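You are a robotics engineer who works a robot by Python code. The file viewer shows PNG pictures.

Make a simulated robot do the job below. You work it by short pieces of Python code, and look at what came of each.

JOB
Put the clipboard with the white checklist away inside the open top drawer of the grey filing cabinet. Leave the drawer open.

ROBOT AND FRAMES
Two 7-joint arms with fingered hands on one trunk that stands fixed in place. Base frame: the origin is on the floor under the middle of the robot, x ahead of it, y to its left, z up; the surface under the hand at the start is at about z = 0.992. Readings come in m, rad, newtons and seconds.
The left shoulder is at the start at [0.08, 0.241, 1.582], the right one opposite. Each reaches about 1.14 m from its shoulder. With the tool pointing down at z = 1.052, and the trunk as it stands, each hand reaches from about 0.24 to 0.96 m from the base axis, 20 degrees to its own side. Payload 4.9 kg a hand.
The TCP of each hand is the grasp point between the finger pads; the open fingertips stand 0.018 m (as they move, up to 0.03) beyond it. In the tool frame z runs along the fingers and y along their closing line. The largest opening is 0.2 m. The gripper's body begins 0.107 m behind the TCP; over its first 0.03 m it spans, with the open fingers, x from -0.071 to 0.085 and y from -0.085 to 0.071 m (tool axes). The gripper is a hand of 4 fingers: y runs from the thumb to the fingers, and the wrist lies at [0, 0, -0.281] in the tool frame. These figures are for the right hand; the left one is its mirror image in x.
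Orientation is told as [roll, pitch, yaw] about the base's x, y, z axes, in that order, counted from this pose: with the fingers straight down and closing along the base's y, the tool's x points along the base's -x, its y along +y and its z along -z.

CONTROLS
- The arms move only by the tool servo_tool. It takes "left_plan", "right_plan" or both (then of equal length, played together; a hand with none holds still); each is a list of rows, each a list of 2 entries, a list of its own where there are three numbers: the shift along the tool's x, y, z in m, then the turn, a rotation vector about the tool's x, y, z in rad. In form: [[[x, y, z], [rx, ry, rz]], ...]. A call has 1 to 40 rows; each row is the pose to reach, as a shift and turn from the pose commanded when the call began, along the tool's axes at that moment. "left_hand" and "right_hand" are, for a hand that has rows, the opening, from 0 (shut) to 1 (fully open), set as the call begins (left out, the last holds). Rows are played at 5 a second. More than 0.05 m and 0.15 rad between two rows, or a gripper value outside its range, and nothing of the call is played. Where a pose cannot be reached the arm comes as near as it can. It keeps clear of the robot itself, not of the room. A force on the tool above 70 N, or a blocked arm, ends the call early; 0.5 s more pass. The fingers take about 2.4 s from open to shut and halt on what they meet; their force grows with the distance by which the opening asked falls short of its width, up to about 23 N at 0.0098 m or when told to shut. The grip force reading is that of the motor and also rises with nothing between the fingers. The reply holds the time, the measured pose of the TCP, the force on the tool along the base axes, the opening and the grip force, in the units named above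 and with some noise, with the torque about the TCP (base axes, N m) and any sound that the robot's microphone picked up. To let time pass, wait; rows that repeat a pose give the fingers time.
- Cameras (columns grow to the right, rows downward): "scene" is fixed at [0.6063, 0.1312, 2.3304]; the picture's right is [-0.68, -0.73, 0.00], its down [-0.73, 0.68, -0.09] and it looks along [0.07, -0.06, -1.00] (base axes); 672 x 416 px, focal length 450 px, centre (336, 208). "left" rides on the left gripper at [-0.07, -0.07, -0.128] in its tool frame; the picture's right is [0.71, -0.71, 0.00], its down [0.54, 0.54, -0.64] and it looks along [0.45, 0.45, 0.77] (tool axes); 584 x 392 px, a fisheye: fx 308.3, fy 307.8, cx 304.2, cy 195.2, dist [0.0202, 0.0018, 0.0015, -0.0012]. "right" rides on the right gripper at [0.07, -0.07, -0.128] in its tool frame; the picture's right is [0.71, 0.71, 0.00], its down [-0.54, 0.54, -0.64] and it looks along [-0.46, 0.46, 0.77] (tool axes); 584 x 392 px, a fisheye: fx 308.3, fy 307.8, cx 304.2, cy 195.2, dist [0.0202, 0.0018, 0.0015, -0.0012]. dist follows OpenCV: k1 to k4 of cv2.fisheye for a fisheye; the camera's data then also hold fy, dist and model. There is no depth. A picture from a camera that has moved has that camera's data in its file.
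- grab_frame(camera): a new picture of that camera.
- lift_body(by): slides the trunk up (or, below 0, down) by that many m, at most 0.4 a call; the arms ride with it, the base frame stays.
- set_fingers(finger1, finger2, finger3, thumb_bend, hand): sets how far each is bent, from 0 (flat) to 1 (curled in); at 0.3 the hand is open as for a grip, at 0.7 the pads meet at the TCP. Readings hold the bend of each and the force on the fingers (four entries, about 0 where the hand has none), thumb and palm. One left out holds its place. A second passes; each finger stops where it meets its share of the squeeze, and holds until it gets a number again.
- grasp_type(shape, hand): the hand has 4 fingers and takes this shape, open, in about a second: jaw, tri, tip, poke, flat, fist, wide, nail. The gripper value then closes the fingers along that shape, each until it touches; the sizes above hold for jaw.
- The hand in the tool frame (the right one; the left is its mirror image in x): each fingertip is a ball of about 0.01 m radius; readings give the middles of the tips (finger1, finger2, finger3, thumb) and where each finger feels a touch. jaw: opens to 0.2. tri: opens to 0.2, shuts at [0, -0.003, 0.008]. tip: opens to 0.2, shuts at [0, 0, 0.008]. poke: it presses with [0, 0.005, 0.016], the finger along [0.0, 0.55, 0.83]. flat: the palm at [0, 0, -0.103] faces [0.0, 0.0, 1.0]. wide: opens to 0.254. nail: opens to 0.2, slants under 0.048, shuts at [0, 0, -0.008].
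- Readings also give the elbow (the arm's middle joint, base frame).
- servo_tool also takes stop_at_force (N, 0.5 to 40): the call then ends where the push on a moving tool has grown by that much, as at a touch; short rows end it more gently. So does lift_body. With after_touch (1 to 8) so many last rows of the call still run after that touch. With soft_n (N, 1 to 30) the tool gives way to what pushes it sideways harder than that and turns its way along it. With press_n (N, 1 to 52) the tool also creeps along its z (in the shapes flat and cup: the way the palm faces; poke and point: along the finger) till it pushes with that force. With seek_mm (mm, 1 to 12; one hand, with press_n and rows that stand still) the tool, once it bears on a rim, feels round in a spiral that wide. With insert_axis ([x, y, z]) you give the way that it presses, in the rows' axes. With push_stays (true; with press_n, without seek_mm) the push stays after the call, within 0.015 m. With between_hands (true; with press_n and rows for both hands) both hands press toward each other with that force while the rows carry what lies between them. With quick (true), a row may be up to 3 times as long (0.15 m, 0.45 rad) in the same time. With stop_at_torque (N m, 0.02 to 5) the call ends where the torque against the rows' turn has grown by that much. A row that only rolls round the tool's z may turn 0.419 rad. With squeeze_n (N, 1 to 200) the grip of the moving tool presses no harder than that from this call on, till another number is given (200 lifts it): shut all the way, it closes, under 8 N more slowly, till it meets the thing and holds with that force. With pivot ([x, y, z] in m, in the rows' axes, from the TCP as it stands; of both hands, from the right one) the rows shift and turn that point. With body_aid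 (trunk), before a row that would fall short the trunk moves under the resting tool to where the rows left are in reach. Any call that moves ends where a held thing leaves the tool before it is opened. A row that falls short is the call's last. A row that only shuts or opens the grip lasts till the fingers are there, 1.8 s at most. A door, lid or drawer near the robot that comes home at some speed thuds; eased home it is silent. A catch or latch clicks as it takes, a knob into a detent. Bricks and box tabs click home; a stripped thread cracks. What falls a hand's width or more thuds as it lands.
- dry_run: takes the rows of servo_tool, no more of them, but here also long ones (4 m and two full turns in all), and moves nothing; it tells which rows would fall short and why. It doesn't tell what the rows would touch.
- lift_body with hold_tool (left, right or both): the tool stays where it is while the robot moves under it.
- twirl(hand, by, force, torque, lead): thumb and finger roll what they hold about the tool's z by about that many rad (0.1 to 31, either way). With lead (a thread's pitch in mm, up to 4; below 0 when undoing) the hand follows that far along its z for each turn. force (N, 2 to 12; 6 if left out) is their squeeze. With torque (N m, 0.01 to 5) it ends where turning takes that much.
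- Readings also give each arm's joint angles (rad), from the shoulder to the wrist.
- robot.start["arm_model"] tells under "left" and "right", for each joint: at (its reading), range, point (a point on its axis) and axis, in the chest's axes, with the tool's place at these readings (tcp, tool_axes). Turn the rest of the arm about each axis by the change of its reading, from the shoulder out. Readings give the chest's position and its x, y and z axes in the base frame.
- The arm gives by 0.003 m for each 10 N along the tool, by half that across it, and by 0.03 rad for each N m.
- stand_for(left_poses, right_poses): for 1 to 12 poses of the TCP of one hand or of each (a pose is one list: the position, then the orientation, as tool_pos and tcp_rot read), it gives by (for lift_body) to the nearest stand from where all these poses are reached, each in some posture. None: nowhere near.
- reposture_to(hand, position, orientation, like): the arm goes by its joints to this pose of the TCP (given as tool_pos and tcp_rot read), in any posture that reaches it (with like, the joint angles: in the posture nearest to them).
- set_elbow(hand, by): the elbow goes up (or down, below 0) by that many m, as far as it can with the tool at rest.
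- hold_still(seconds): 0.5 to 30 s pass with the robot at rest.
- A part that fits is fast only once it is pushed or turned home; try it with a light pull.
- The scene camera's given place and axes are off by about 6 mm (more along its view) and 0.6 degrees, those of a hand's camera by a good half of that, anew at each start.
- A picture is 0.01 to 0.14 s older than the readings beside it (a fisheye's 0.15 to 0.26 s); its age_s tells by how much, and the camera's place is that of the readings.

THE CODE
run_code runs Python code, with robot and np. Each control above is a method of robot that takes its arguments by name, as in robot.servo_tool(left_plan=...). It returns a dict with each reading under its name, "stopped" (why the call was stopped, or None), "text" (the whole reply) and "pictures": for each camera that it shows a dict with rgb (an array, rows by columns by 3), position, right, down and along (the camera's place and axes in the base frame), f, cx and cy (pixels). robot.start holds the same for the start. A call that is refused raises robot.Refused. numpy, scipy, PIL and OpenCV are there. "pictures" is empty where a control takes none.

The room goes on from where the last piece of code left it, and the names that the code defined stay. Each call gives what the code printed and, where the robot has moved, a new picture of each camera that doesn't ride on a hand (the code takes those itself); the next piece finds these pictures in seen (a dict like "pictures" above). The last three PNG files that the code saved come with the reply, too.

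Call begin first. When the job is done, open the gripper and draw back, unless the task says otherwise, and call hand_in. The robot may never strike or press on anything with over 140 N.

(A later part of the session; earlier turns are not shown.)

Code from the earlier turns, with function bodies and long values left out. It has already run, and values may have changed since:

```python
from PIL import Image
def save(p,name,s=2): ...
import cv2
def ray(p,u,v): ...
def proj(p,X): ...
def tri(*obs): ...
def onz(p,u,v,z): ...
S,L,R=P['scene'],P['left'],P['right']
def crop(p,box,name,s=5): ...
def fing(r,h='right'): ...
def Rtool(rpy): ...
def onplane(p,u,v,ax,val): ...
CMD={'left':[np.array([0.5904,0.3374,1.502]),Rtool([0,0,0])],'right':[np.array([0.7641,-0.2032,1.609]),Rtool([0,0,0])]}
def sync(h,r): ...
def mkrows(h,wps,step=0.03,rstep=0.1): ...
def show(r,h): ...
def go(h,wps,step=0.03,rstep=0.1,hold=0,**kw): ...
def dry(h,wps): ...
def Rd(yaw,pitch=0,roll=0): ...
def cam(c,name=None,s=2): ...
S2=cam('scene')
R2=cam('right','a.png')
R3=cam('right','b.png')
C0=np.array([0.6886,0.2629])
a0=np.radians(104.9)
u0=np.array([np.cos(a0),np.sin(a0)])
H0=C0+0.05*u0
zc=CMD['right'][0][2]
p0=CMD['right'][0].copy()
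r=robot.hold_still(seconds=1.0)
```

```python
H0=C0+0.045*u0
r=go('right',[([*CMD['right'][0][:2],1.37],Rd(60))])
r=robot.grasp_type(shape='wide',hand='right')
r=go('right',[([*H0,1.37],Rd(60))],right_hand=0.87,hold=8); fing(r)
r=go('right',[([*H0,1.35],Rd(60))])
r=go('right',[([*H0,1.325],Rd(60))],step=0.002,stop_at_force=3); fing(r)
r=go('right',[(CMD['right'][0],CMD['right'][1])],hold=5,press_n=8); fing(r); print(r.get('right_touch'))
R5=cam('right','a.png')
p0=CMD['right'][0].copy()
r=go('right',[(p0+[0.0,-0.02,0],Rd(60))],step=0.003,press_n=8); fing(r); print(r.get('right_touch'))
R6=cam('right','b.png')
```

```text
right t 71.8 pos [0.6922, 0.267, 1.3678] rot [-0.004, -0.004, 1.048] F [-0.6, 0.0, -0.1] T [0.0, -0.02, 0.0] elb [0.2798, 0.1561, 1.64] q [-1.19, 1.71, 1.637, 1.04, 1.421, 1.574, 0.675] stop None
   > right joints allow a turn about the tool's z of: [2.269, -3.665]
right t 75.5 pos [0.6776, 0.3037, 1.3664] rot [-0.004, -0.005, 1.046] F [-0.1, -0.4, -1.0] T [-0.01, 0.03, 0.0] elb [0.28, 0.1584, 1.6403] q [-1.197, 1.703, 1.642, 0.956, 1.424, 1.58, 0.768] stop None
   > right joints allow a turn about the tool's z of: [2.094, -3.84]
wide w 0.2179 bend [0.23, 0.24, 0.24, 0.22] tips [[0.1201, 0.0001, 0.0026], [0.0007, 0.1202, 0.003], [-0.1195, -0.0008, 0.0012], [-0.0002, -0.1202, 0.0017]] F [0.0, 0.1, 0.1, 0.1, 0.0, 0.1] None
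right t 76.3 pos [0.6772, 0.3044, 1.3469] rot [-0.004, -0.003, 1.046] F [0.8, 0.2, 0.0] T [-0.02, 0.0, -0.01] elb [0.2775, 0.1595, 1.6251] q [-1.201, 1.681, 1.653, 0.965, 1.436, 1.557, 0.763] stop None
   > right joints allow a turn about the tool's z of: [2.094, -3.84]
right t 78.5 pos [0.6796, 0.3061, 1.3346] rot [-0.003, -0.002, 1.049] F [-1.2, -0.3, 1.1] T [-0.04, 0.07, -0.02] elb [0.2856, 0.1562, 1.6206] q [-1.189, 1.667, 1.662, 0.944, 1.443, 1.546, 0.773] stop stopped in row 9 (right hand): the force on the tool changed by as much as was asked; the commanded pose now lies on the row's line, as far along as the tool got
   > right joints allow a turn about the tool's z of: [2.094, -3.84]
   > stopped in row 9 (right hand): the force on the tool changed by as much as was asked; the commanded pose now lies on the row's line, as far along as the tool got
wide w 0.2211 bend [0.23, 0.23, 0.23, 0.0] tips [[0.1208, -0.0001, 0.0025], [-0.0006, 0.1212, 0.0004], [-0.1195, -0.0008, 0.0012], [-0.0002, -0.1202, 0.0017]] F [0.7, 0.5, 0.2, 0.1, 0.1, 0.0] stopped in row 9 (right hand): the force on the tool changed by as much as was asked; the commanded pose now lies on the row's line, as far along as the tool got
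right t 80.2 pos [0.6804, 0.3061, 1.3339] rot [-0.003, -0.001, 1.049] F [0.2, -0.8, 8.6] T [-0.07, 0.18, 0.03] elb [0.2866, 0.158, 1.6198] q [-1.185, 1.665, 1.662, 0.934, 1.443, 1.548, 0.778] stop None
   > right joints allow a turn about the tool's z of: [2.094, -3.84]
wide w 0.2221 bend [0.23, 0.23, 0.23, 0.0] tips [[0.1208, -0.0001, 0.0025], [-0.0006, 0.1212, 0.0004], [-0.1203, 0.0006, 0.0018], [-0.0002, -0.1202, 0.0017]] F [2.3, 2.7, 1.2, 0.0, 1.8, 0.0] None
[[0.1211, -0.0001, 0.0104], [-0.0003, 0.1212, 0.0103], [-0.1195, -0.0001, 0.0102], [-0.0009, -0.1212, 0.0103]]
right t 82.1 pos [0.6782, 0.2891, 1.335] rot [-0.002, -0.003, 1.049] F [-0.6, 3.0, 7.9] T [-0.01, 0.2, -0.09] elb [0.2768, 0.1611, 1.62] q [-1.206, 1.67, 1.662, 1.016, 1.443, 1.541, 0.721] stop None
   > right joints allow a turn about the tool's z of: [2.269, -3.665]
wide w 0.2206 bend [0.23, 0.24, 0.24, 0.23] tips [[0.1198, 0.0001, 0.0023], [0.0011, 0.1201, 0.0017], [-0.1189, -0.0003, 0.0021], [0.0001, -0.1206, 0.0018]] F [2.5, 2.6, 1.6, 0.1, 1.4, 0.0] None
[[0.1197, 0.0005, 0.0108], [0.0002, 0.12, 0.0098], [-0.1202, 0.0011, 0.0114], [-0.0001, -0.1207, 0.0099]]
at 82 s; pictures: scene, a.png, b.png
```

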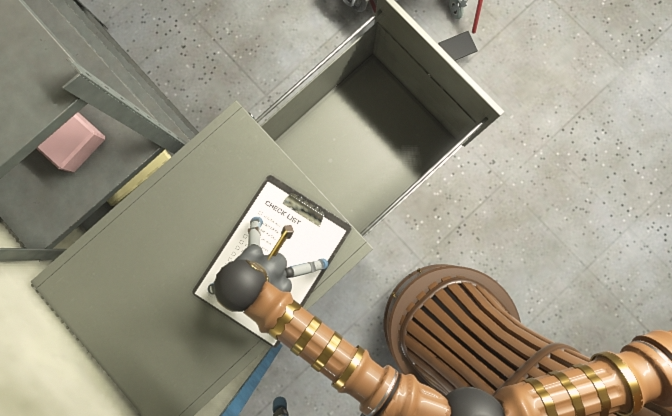

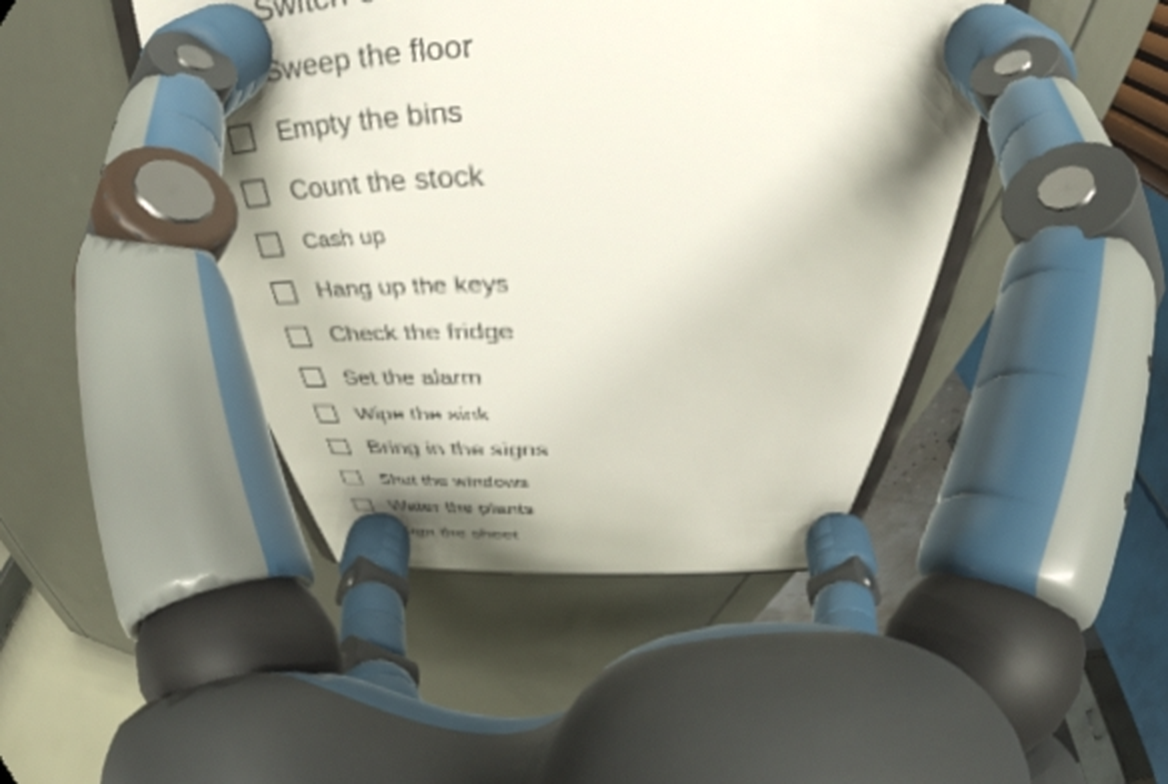

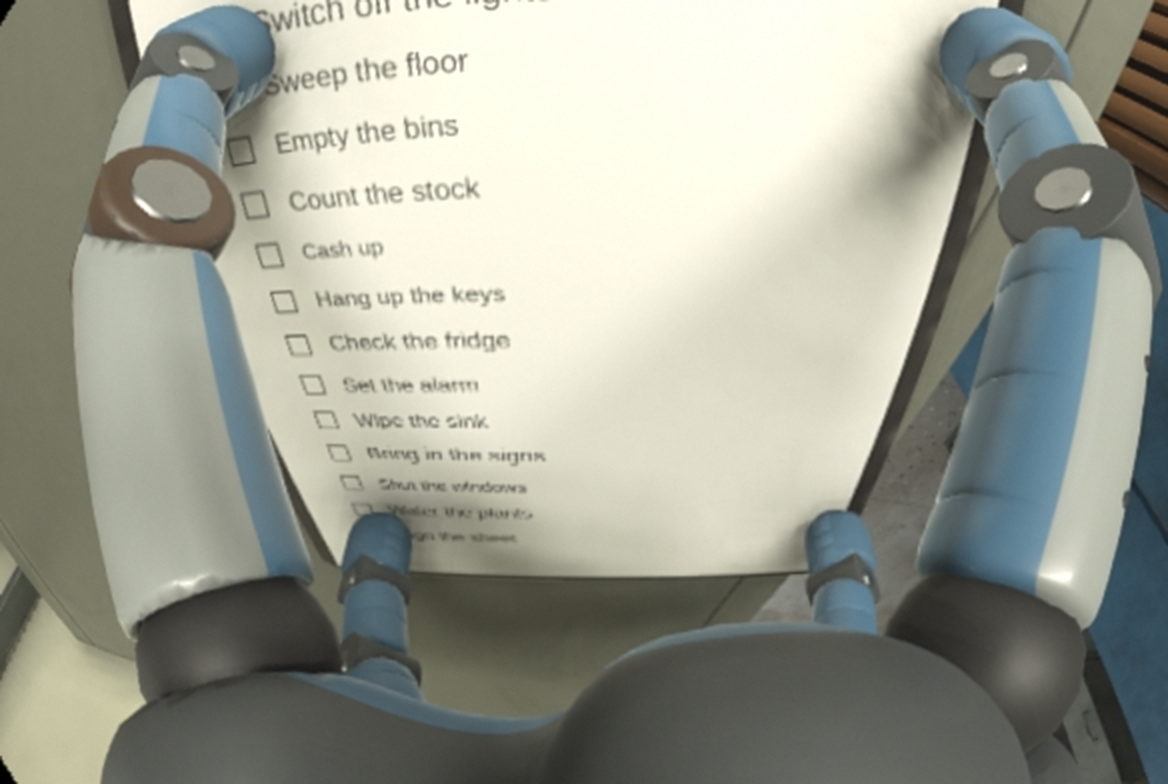

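```python
zc=CMD['right'][0][2]
r=go('right',[([0.695,0.225,zc],Rd(25))],step=0.005,rstep=0.025,press_n=9); fing(r)
R6=cam('right','a.png')
```

```text
right t 87.6 pos [0.6947, 0.2246, 1.3341] rot [0.0, -0.006, 0.45] F [0.8, 3.0, 10.9] T [-0.02, -0.12, 0.58] elb [0.2805, 0.1585, 1.6216] q [-1.199, 1.672, 1.642, 1.164, 1.456, 1.538, 1.162] stop None
   > right joints allow a turn about the tool's z of: [1.745, -4.189]
wide w 0.2217 bend [0.24, 0.24, 0.23, 0.22] tips [[0.1198, 0.0001, 0.0023], [-0.0002, 0.1191, 0.0022], [-0.1201, -0.0001, 0.0024], [0.0001, -0.1203, 0.0011]] F [0.0, 4.3, 1.2, 0.1, 7.3, 0.1] None
at 88 s; pictures: scene, a.png
```

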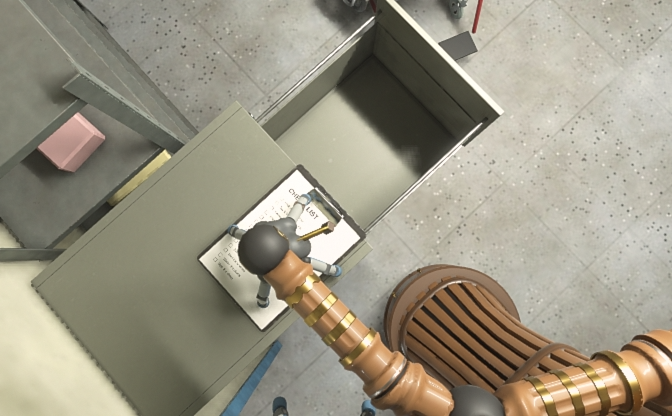

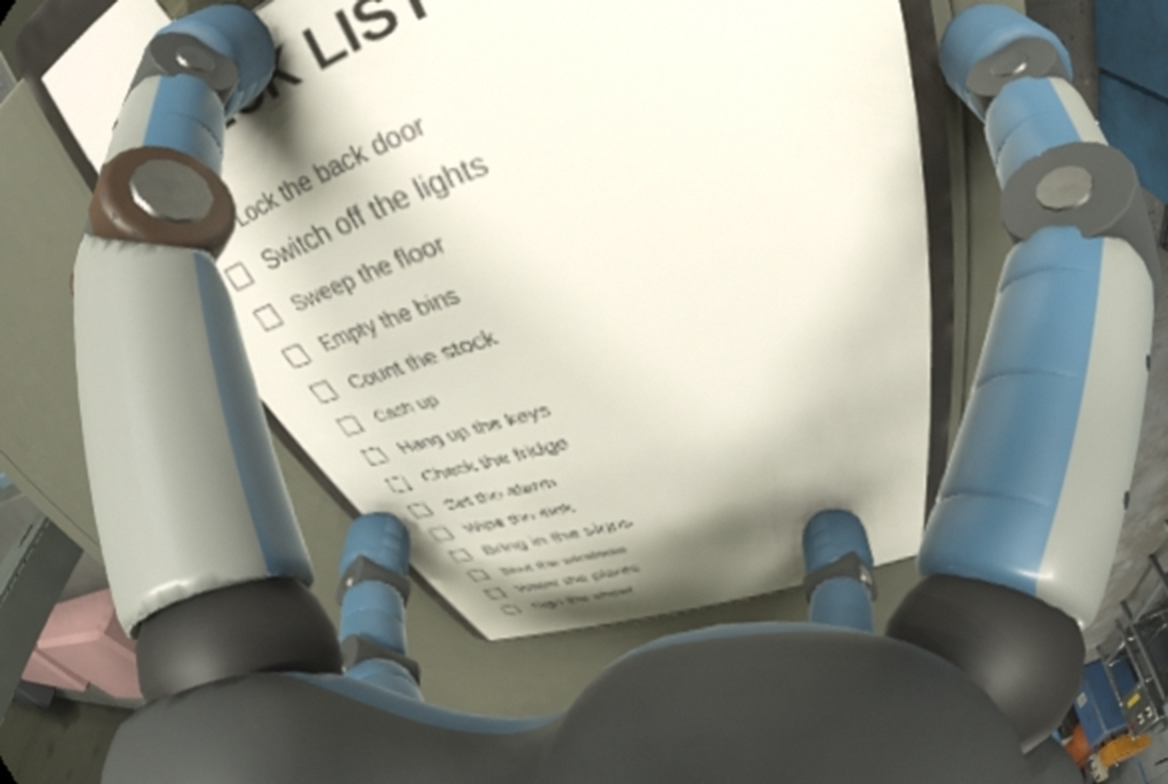

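```python
def projN(p,X):
    d=X-p['position']; c=np.stack([d@p['right'],d@p['down'],d@p['along']],-1)
    if p.get('model')=='fisheye':
        r=np.hypot(c[...,0],c[...,1])+1e-9; th=np.arctan2(r,c[...,2]); k=p['dist']
        td=th*(1+k[0]*th**2+k[1]*th**4+k[2]*th**6+k[3]*th**8)
        u=p['cx']+p['f']*td*c[...,0]/r; v=p['cy']+p['fy']*td*c[...,1]/r
        u[th>1.4]=-99
        return u,v
    return p['cx']+p['f']*c[...,0]/c[...,2],p['cy']+p['f']*c[...,1]/c[...,2]
def top(p,z,name,x=(0.40,0.92),y=(-0.10,0.42),res=0.0005,marks=()):
    # picture: right=+x, up=+y
    xs=np.arange(x[0],x[1],res); ys=np.arange(y[1],y[0],-res)
    X,Y=np.meshgrid(xs,ys); u,v=projN(p,np.stack([X,Y,np.full_like(X,z)],-1))
    im=cv2.remap(p['rgb'],u.astype('f4'),v.astype('f4'),cv2.INTER_CUBIC).copy(); raw=im.copy()
    for gx in np.arange(np.ceil(x[0]*20)/20,x[1],0.05):
        c=int(round((gx-x[0])/res)); cv2.line(im,(c,0),(c,im.shape[0]),(255,0,0),1); cv2.putText(im,'%.2f'%gx,(c+2,14),0,0.45,(255,255,0),1)
    for gy in np.arange(np.ceil(y[0]*20)/20,y[1],0.05):
        c=int(round((y[1]-gy)/res)); cv2.line(im,(0,c),(im.shape[1],c),(255,0,0),1); cv2.putText(im,'%.2f'%gy,(2,c-2),0,0.45,(255,255,0),1)
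    im=(0.5*im+0.5*raw).astype('u1')
    for m in marks: cv2.circle(im,(int((m[0]-x[0])/res),int((y[1]-m[1])/res)),4,(0,255,0),-1)
    Image.fromarray(im).save(name); return raw
r=go('right',[([0.695,0.225,1.36],Rd(25)),([0.66,0.10,1.47],Rd(25))])
R7=cam('right'); S3=cam('scene')
top(R7,1.3235,'a.png'); top(S3,1.3235,'b.png');
```

```text
right t 89.5 pos [0.6586, 0.0998, 1.4677] rot [0.0, -0.002, 0.42] F [-0.4, -1.1, 0.5] T [0.01, 0.04, 0.05] elb [0.2475, 0.1584, 1.704] q [-1.271, 1.847, 1.506, 1.503, 1.304, 1.651, 0.899] stop None
   > right joints allow a turn about the tool's z of: [2.094, 0.0]
at 90 s; pictures: scene, a.png, b.png
```

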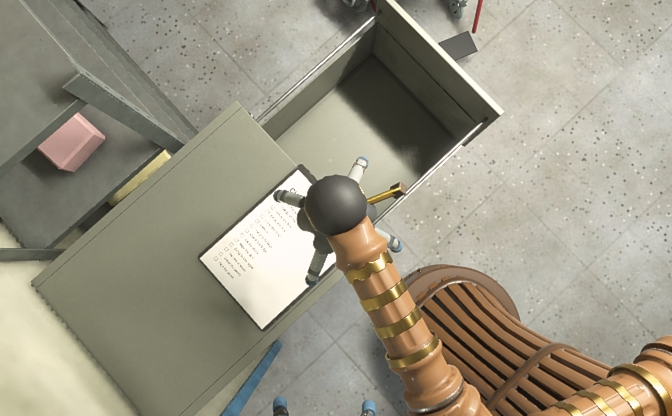

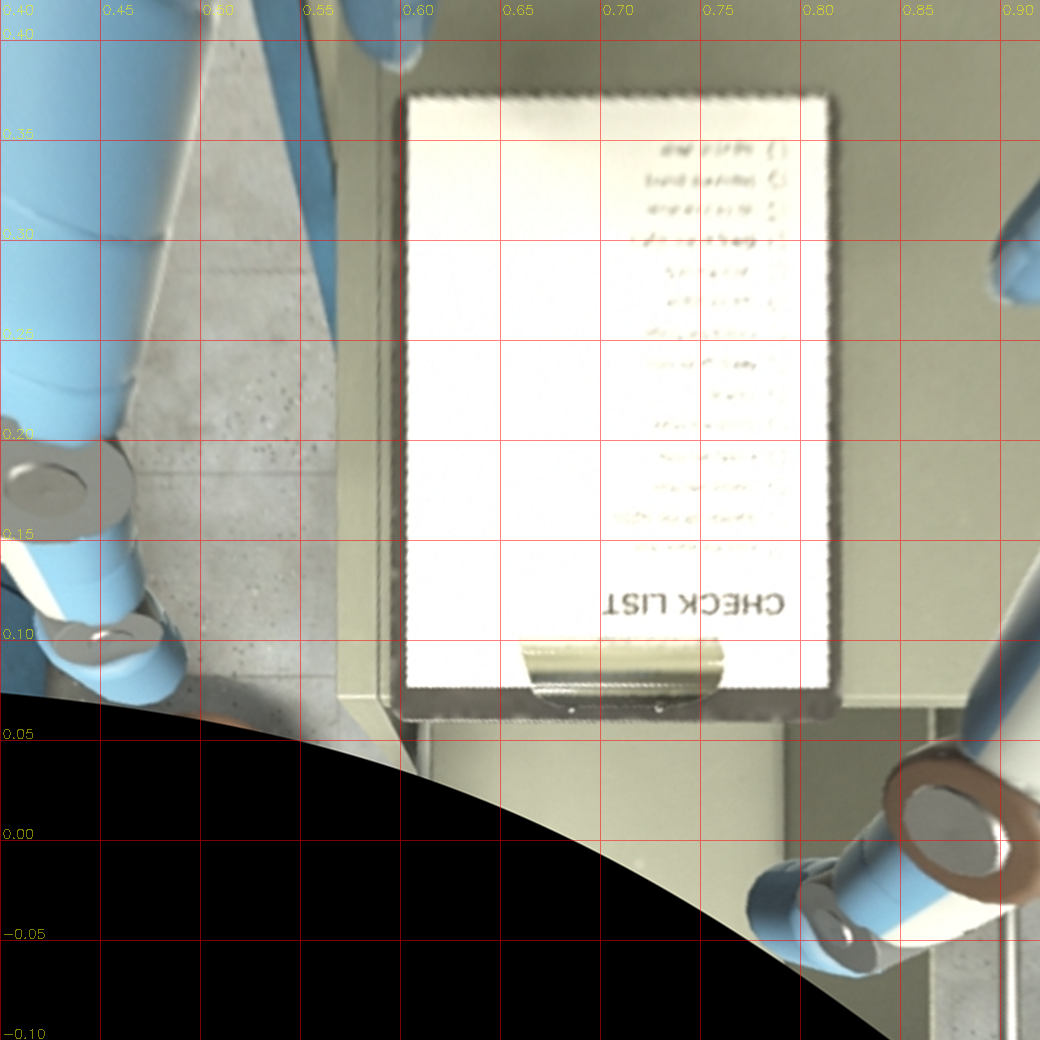

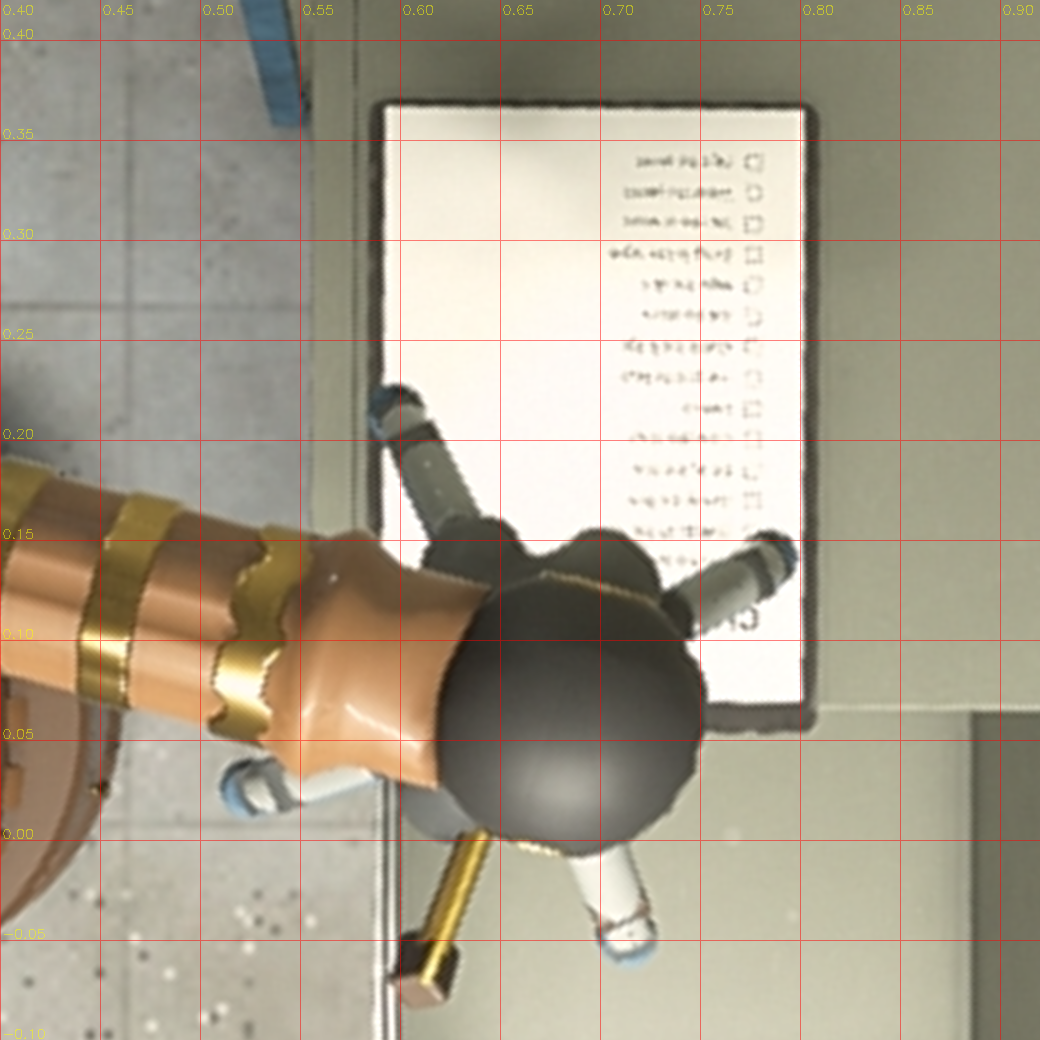

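```python
H=np.array([0.7075,0.235])
r=go('right',[([*H,1.38],Rd(45)),([*H,1.345],Rd(45))])
r=go('right',[([*H,1.325],Rd(45))],step=0.002,stop_at_force=3)
r=go('right',[(CMD['right'][0],CMD['right'][1])],hold=4,press_n=8); fing(r)
Ra=cam('right','a.png')
p0=CMD['right'][0].copy()
r=go('right',[(p0+[-0.02,0,0],Rd(45))],step=0.003,press_n=8); fing(r); print(r.get('right_touch'))
Rb=cam('right','b.png')
```

```text
right t 91.5 pos [0.7093, 0.2328, 1.3405] rot [0.002, 0.004, 0.764] F [-1.0, -0.3, -0.4] T [-0.02, -0.02, 0.02] elb [0.2967, 0.149, 1.6302] q [-1.155, 1.686, 1.663, 1.073, 1.428, 1.545, 0.895] stop None
   > right joints allow a turn about the tool's z of: [2.094, -4.014]
right t 93.1 pos [0.7093, 0.2331, 1.3353] rot [0.002, 0.002, 0.764] F [-0.2, -0.8, 0.7] T [0.01, -0.02, 0.02] elb [0.2985, 0.1473, 1.6294] q [-1.155, 1.681, 1.667, 1.075, 1.433, 1.538, 0.894] stop stopped in row 5 (right hand): the force on the tool changed by as much as was asked; the commanded pose now lies on the row's line, as far along as the tool got
   > right joints allow a turn about the tool's z of: [2.094, -4.014]
   > stopped in row 5 (right hand): the force on the tool changed by as much as was asked; the commanded pose now lies on the row's line, as far along as the tool got
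right t 94.2 pos [0.7088, 0.233, 1.3336] rot [-0.002, 0.003, 0.765] F [0.6, -0.2, 7.9] T [-0.07, 0.04, 0.02] elb [0.3005, 0.1482, 1.6252] q [-1.154, 1.677, 1.667, 1.072, 1.433, 1.536, 0.897] stop None
   > right joints allow a turn about the tool's z of: [2.094, -4.014]
wide w 0.2216 bend [0.23, 0.23, 0.23, 0.0] tips [[0.121, 0.0, 0.0019], [-0.001, 0.1218, 0.0027], [-0.1218, 0.0, 0.0016], [-0.0002, -0.1201, 0.0026]] F [1.8, 2.3, 1.8, 0.1, 2.2, 0.1] None
right t 96.1 pos [0.6907, 0.2317, 1.3334] rot [0.0, -0.002, 0.785] F [2.7, -0.1, 6.6] T [0.03, 0.06, -0.06] elb [0.2749, 0.1601, 1.6266] q [-1.211, 1.686, 1.665, 1.159, 1.431, 1.527, 0.845] stop None
   > right joints allow a turn about the tool's z of: [2.094, -3.84]
wide w 0.2211 bend [0.23, 0.23, 0.24, 0.23] tips [[0.121, 0.0, 0.0019], [0.0002, 0.1198, 0.0017], [-0.1191, 0.0002, 0.0023], [0.0, -0.1203, 0.0015]] F [2.0, 1.7, 1.8, 0.0, 1.2, 0.0] None
[[0.1208, 0.0004, 0.0102], [-0.0001, 0.1194, 0.0099], [-0.1184, 0.0001, 0.0106], [0.0, -0.1202, 0.0103]]
at 96 s; pictures: scene, a.png, b.png
```

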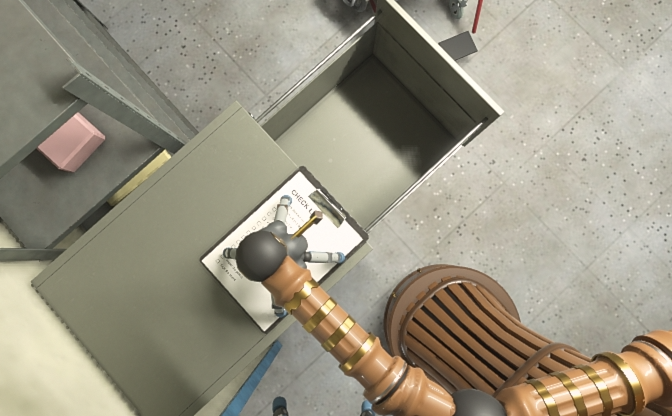

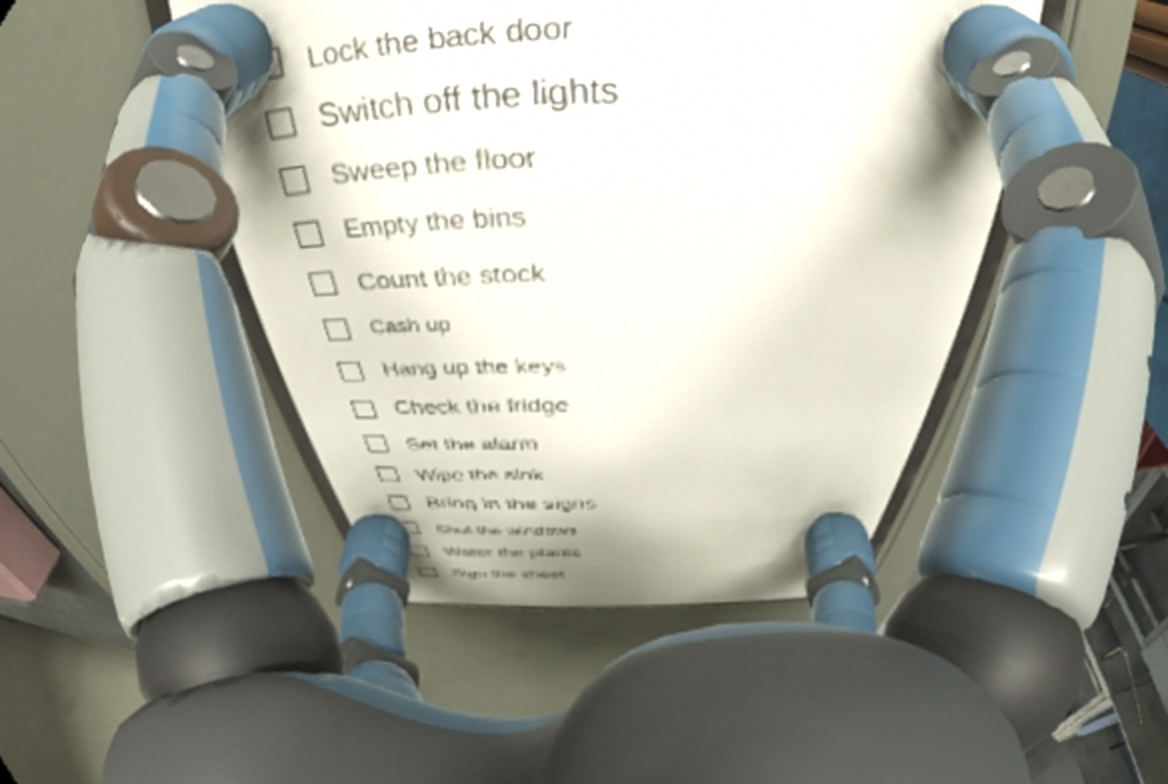

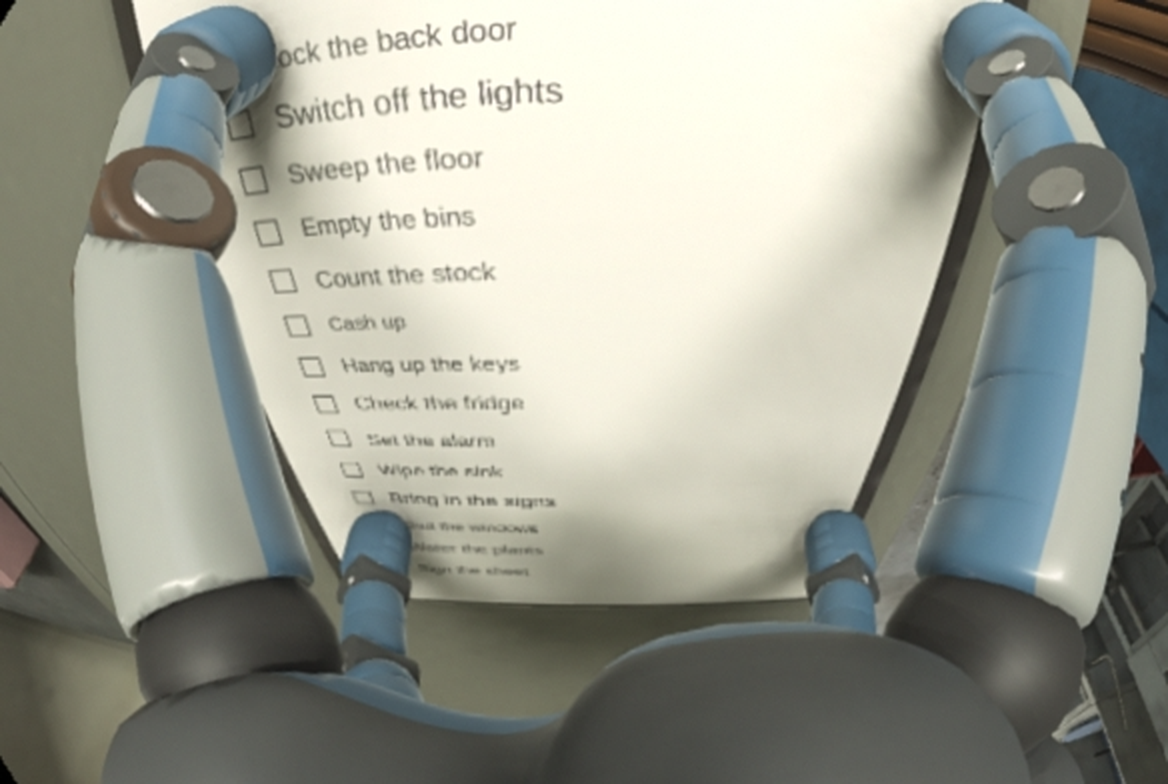

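```python
r=go('right',[(CMD['right'][0],CMD['right'][1])],hold=5,press_n=16); fing(r)
p0=CMD['right'][0].copy()
r=go('right',[(p0+[-0.012,0,0],Rd(45))],step=0.002,press_n=16); fing(r); print(r.get('right_touch'))
Rc_=cam('right','b.png')
```

```text
right t 97.8 pos [0.6888, 0.2331, 1.3332] rot [-0.003, -0.001, 0.788] F [0.1, -1.0, 14.9] T [-0.01, 0.02, 0.0] elb [0.275, 0.1601, 1.6298] q [-1.208, 1.682, 1.665, 1.154, 1.433, 1.527, 0.846] stop None
   > right joints allow a turn about the tool's z of: [2.094, -3.84]
wide w 0.2214 bend [0.24, 0.24, 0.24, 0.23] tips [[0.1199, -0.0019, 0.0021], [0.0002, 0.1198, 0.0017], [-0.1189, -0.0017, 0.0026], [0.0, -0.1203, 0.0015]] F [3.1, 4.8, 2.8, 0.0, 4.4, 0.0] None
right t 99.7 pos [0.6793, 0.2323, 1.333] rot [0.003, 0.001, 0.788] F [7.4, -1.6, 16.5] T [-0.01, 0.36, 0.01] elb [0.2653, 0.1678, 1.627] q [-1.234, 1.688, 1.665, 1.192, 1.431, 1.527, 0.834] stop None
   > right joints allow a turn about the tool's z of: [2.094, -3.84]
wide w 0.2214 bend [0.24, 0.24, 0.22, 0.0] tips [[0.1201, -0.0022, 0.0027], [-0.0022, 0.1192, 0.0024], [-0.1233, -0.0014, 0.0009], [0.0012, -0.1236, 0.0014]] F [5.3, 5.6, 2.3, 0.0, 3.1, 0.0] None
[[0.1196, -0.0012, 0.0094], [-0.0016, 0.1197, 0.0095], [-0.123, -0.0006, 0.0081], [0.0001, -0.1228, 0.0092]]
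at 100 s; pictures: scene, b.png
```

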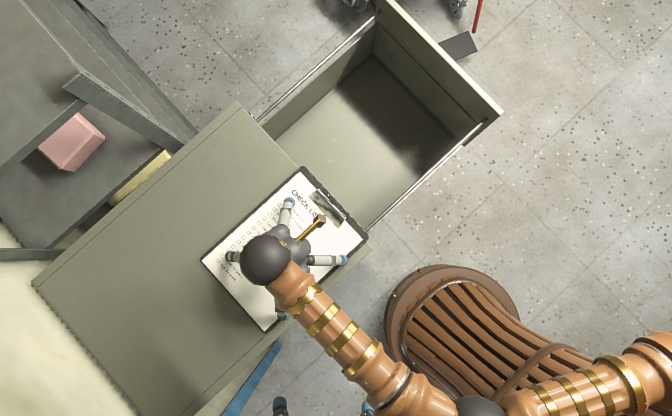

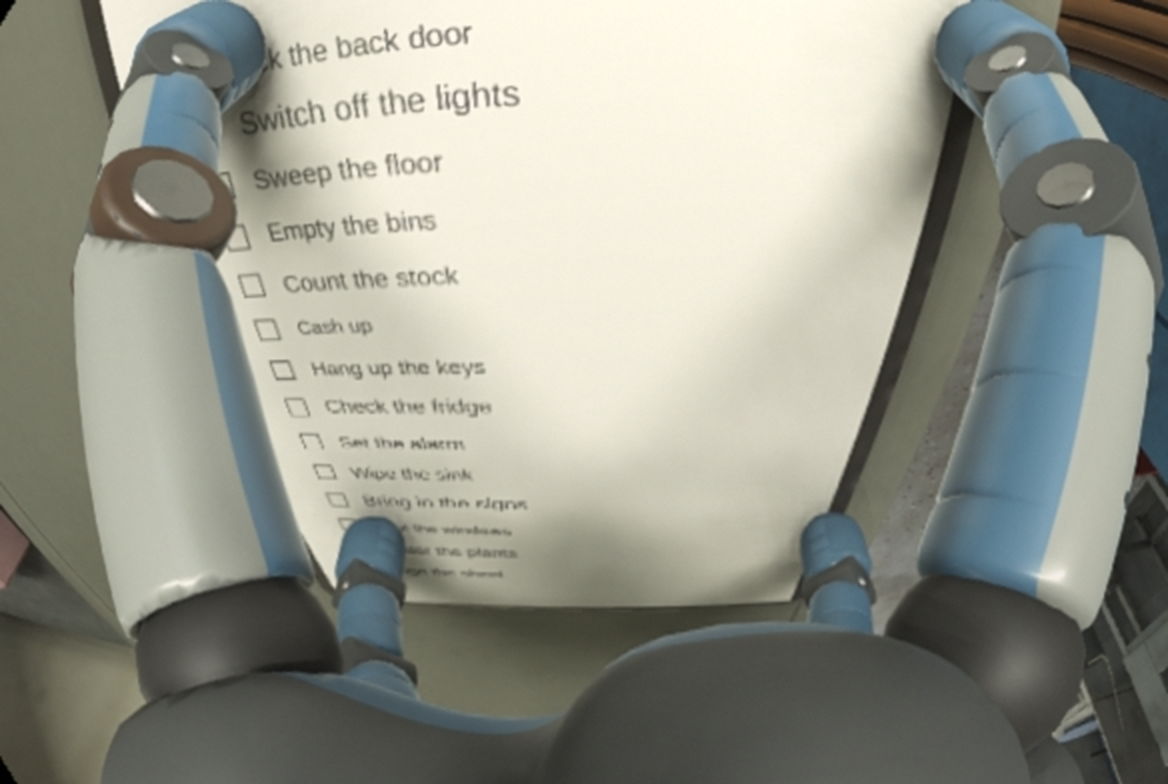

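```python
for a,b in [((663,176),(490,84)),((611,170),(432,60)),((737,287),(548,244)),((693,350),(474,311)),((900,193),(775,187))]:
    print(tri((R,a[0]/2,a[1]/2),(R2,b[0]/2,b[1]/2)))
p0=CMD['right'][0].copy()
r=go('right',[(p0+[0,0,0.015],Rd(45))],step=0.008)
H=np.array([0.70,0.258])
r=go('right',[([*H,1.346],Rd(45))],step=0.01,hold=1)
r=go('right',[([*H,1.325],Rd(45))],step=0.002,stop_at_force=3)
r=go('right',[(CMD['right'][0],CMD['right'][1])],hold=4,press_n=9); fing(r)
Ra=cam('right','a.png')
p0=CMD['right'][0].copy()
r=go('right',[(p0+[0.03,-0.04,0],Rd(45))],step=0.003,press_n=9); fing(r)
Rb=cam('right','b.png')
```

```text
(array([ 0.8349, -0.0329,  0.9928]), [0.0016, 0.0016])
(array([ 0.8754, -0.0848,  0.9927]), [0.001, 0.001])
(array([0.8661, 0.1542, 1.0049]), [0.0003, 0.0003])
(array([0.9723, 0.1778, 1.0338]), [0.0034, 0.0034])
(array([0.608 , 0.1966, 0.9988]), [0.0019, 0.0019])
right t 100.6 pos [0.6763, 0.2324, 1.3415] rot [0.0, -0.001, 0.788] F [1.3, 0.8, -0.1] T [0.0, 0.03, -0.01] elb [0.262, 0.1654, 1.6351] q [-1.243, 1.696, 1.66, 1.206, 1.424, 1.532, 0.829] stop None
   > right joints allow a turn about the tool's z of: [2.094, -3.84]
right t 102.0 pos [0.701, 0.2576, 1.3479] rot [0.0, 0.003, 0.778] F [-0.1, 0.0, 0.0] T [0.03, -0.05, -0.02] elb [0.2893, 0.1513, 1.6308] q [-1.161, 1.691, 1.662, 1.018, 1.422, 1.555, 0.942] stop None
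   > right joints allow a turn about the tool's z of: [1.92, -4.014]
right t 104.1 pos [0.6998, 0.2587, 1.3349] rot [-0.001, 0.0, 0.777] F [-0.6, 0.3, 0.9] T [0.05, -0.06, -0.01] elb [0.2931, 0.1514, 1.6233] q [-1.164, 1.677, 1.67, 1.026, 1.431, 1.539, 0.939] stop stopped in row 8 (right hand): the force on the tool changed by as much as was asked; the commanded pose now lies on the row's line, as far along as the tool got
   > right joints allow a turn about the tool's z of: [1.92, -4.014]
   > stopped in row 8 (right hand): the force on the tool changed by as much as was asked; the commanded pose now lies on the row's line, as far along as the tool got
right t 105.6 pos [0.6993, 0.2581, 1.3358] rot [-0.001, 0.0, 0.777] F [-0.3, 0.3, 9.0] T [-0.01, 0.01, -0.02] elb [0.2966, 0.1512, 1.6236] q [-1.161, 1.676, 1.67, 1.019, 1.433, 1.539, 0.942] stop None
   > right joints allow a turn about the tool's z of: [1.92, -4.014]
wide w 0.2213 bend [0.23, 0.23, 0.23, 0.0] tips [[0.1212, -0.0003, 0.0017], [-0.0006, 0.1213, 0.0019], [-0.1199, -0.0001, 0.0011], [0.0002, -0.1206, 0.0027]] F [2.1, 2.4, 2.1, 0.0, 2.7, 0.1] None
right t 109.3 pos [0.731, 0.2209, 1.3363] rot [0.0, -0.001, 0.786] F [-1.6, 3.2, 9.0] T [0.01, 0.02, -0.04] elb [0.3167, 0.1346, 1.6259] q [-1.101, 1.676, 1.672, 1.021, 1.431, 1.538, 0.871] stop None
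   > right joints allow a turn about the tool's z of: [2.094, -3.84]
wide w 0.2214 bend [0.23, 0.24, 0.24, 0.0] tips [[0.1205, 0.0003, 0.0026], [0.0001, 0.1199, 0.0024], [-0.1199, -0.0001, 0.0011], [-0.0006, -0.1199, 0.0027]] F [2.1, 2.0, 1.8, 0.0, 2.3, 0.1] None
at 109 s; pictures: scene, a.png, b.png
```

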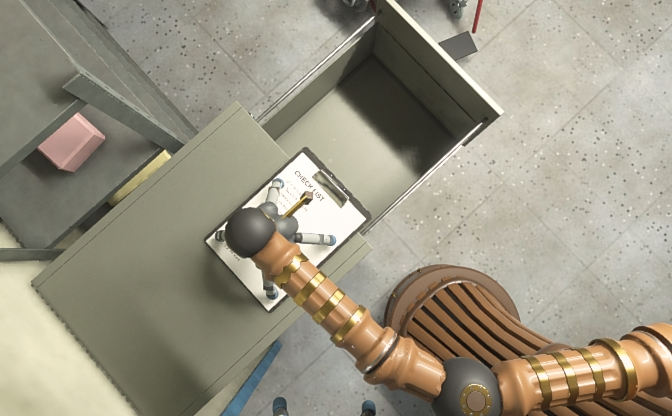

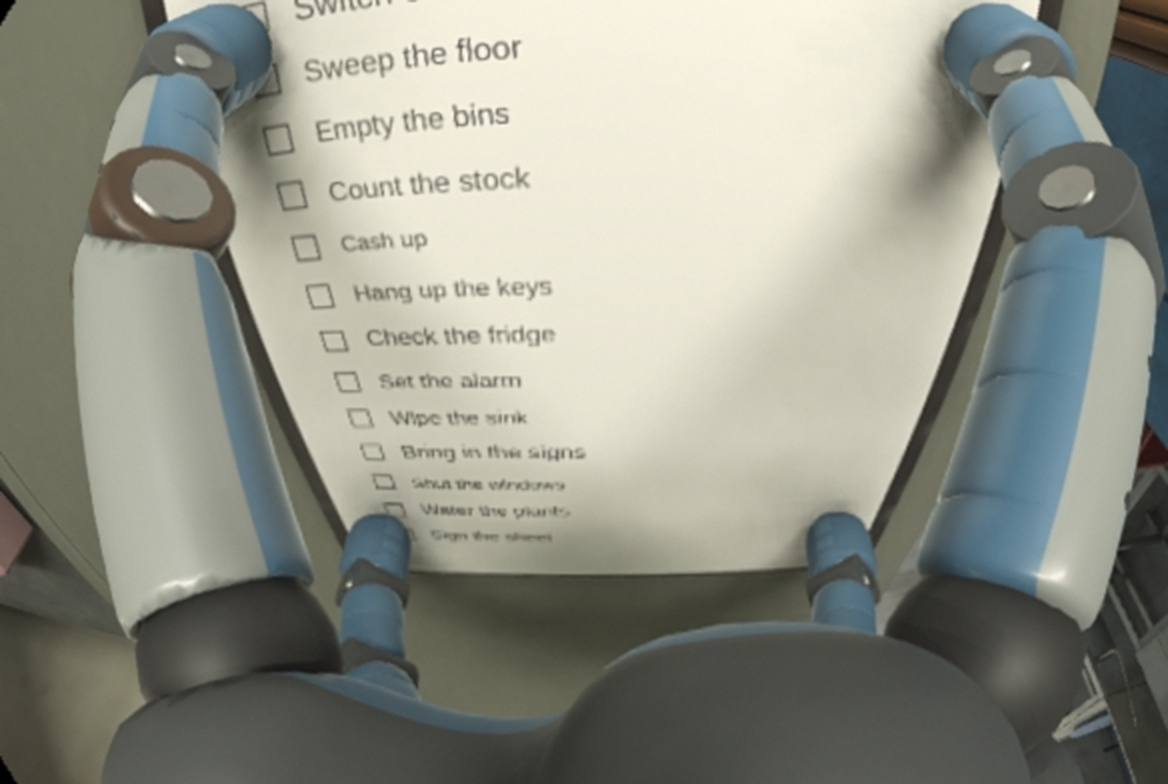

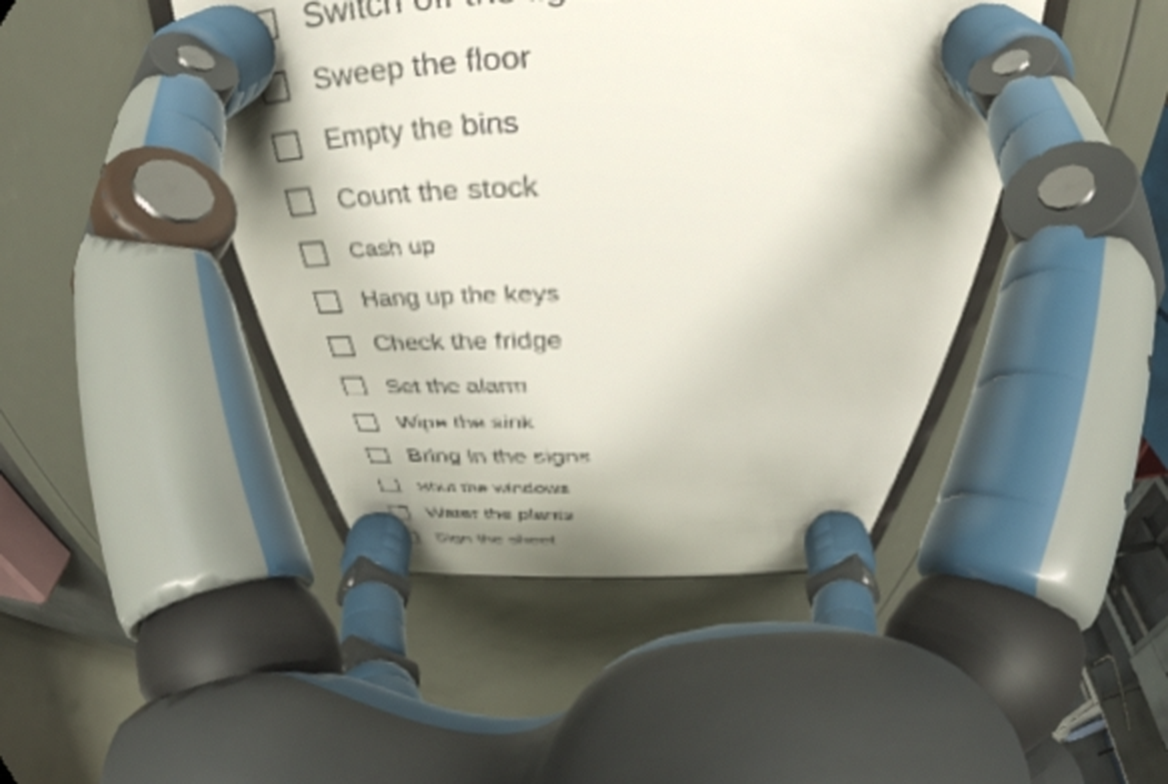

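```python
p0=CMD['right'][0].copy()
r=go('right',[(p0+[0.025,-0.04,0],Rd(45))],step=0.003,press_n=9); fing(r)
p0=CMD['right'][0].copy()
r=go('right',[(p0+[0,0,0.012],Rd(45))],step=0.003,hold=2); fing(r)
Rb=cam('right','b.png')
r=go('right',[(p0+[0,0,0.06],Rd(45)),([0.75,-0.03,1.48],Rd(30))])
R8=cam('right','c.png'); S4=cam('scene')
top(R8,1.3235,'a.png',x=(0.5,1.02),y=(-0.15,0.37));
```

```text
right t 113.1 pos [0.7556, 0.181, 1.3336] rot [0.001, -0.001, 0.786] F [-1.9, 3.2, 9.3] T [-0.01, -0.01, -0.02] elb [0.3411, 0.122, 1.6255] q [-1.042, 1.677, 1.674, 1.026, 1.431, 1.538, 0.81] stop None
   > right joints allow a turn about the tool's z of: [2.094, -3.84]
wide w 0.2218 bend [0.23, 0.23, 0.24, 0.0] tips [[0.1205, 0.0003, 0.0026], [0.0001, 0.1199, 0.0024], [-0.1199, -0.0001, 0.0011], [-0.0002, -0.1212, 0.0025]] F [2.2, 1.9, 2.0, 0.0, 2.3, 0.1] None
right t 114.5 pos [0.7554, 0.1787, 1.3412] rot [0.001, 0.001, 0.787] F [-0.1, 0.4, 1.1] T [0.01, -0.01, -0.01] elb [0.3392, 0.1257, 1.6289] q [-1.044, 1.688, 1.669, 1.028, 1.424, 1.546, 0.808] stop None
   > right joints allow a turn about the tool's z of: [2.094, -3.84]
wide w 0.2194 bend [0.24, 0.24, 0.24, 0.22] tips [[0.1205, 0.0003, 0.0026], [0.0001, 0.1199, 0.0024], [-0.1211, 0.0001, 0.0028], [-0.0002, -0.1212, 0.0025]] F [0.0, 0.1, 0.0, 0.0, 0.1, 0.0] None
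right t 117.0 pos [0.7492, -0.0318, 1.4771] rot [0.002, -0.001, 0.525] F [0.2, -0.3, -0.7] T [-0.02, -0.05, -0.03] elb [0.3538, 0.0902, 1.7111] q [-0.981, 1.864, 1.536, 1.375, 1.293, 1.66, 0.634] stop None
   > right joints allow a turn about the tool's z of: [2.269, -2.094]
at 117 s; pictures: scene, b.png, c.png, a.png
```

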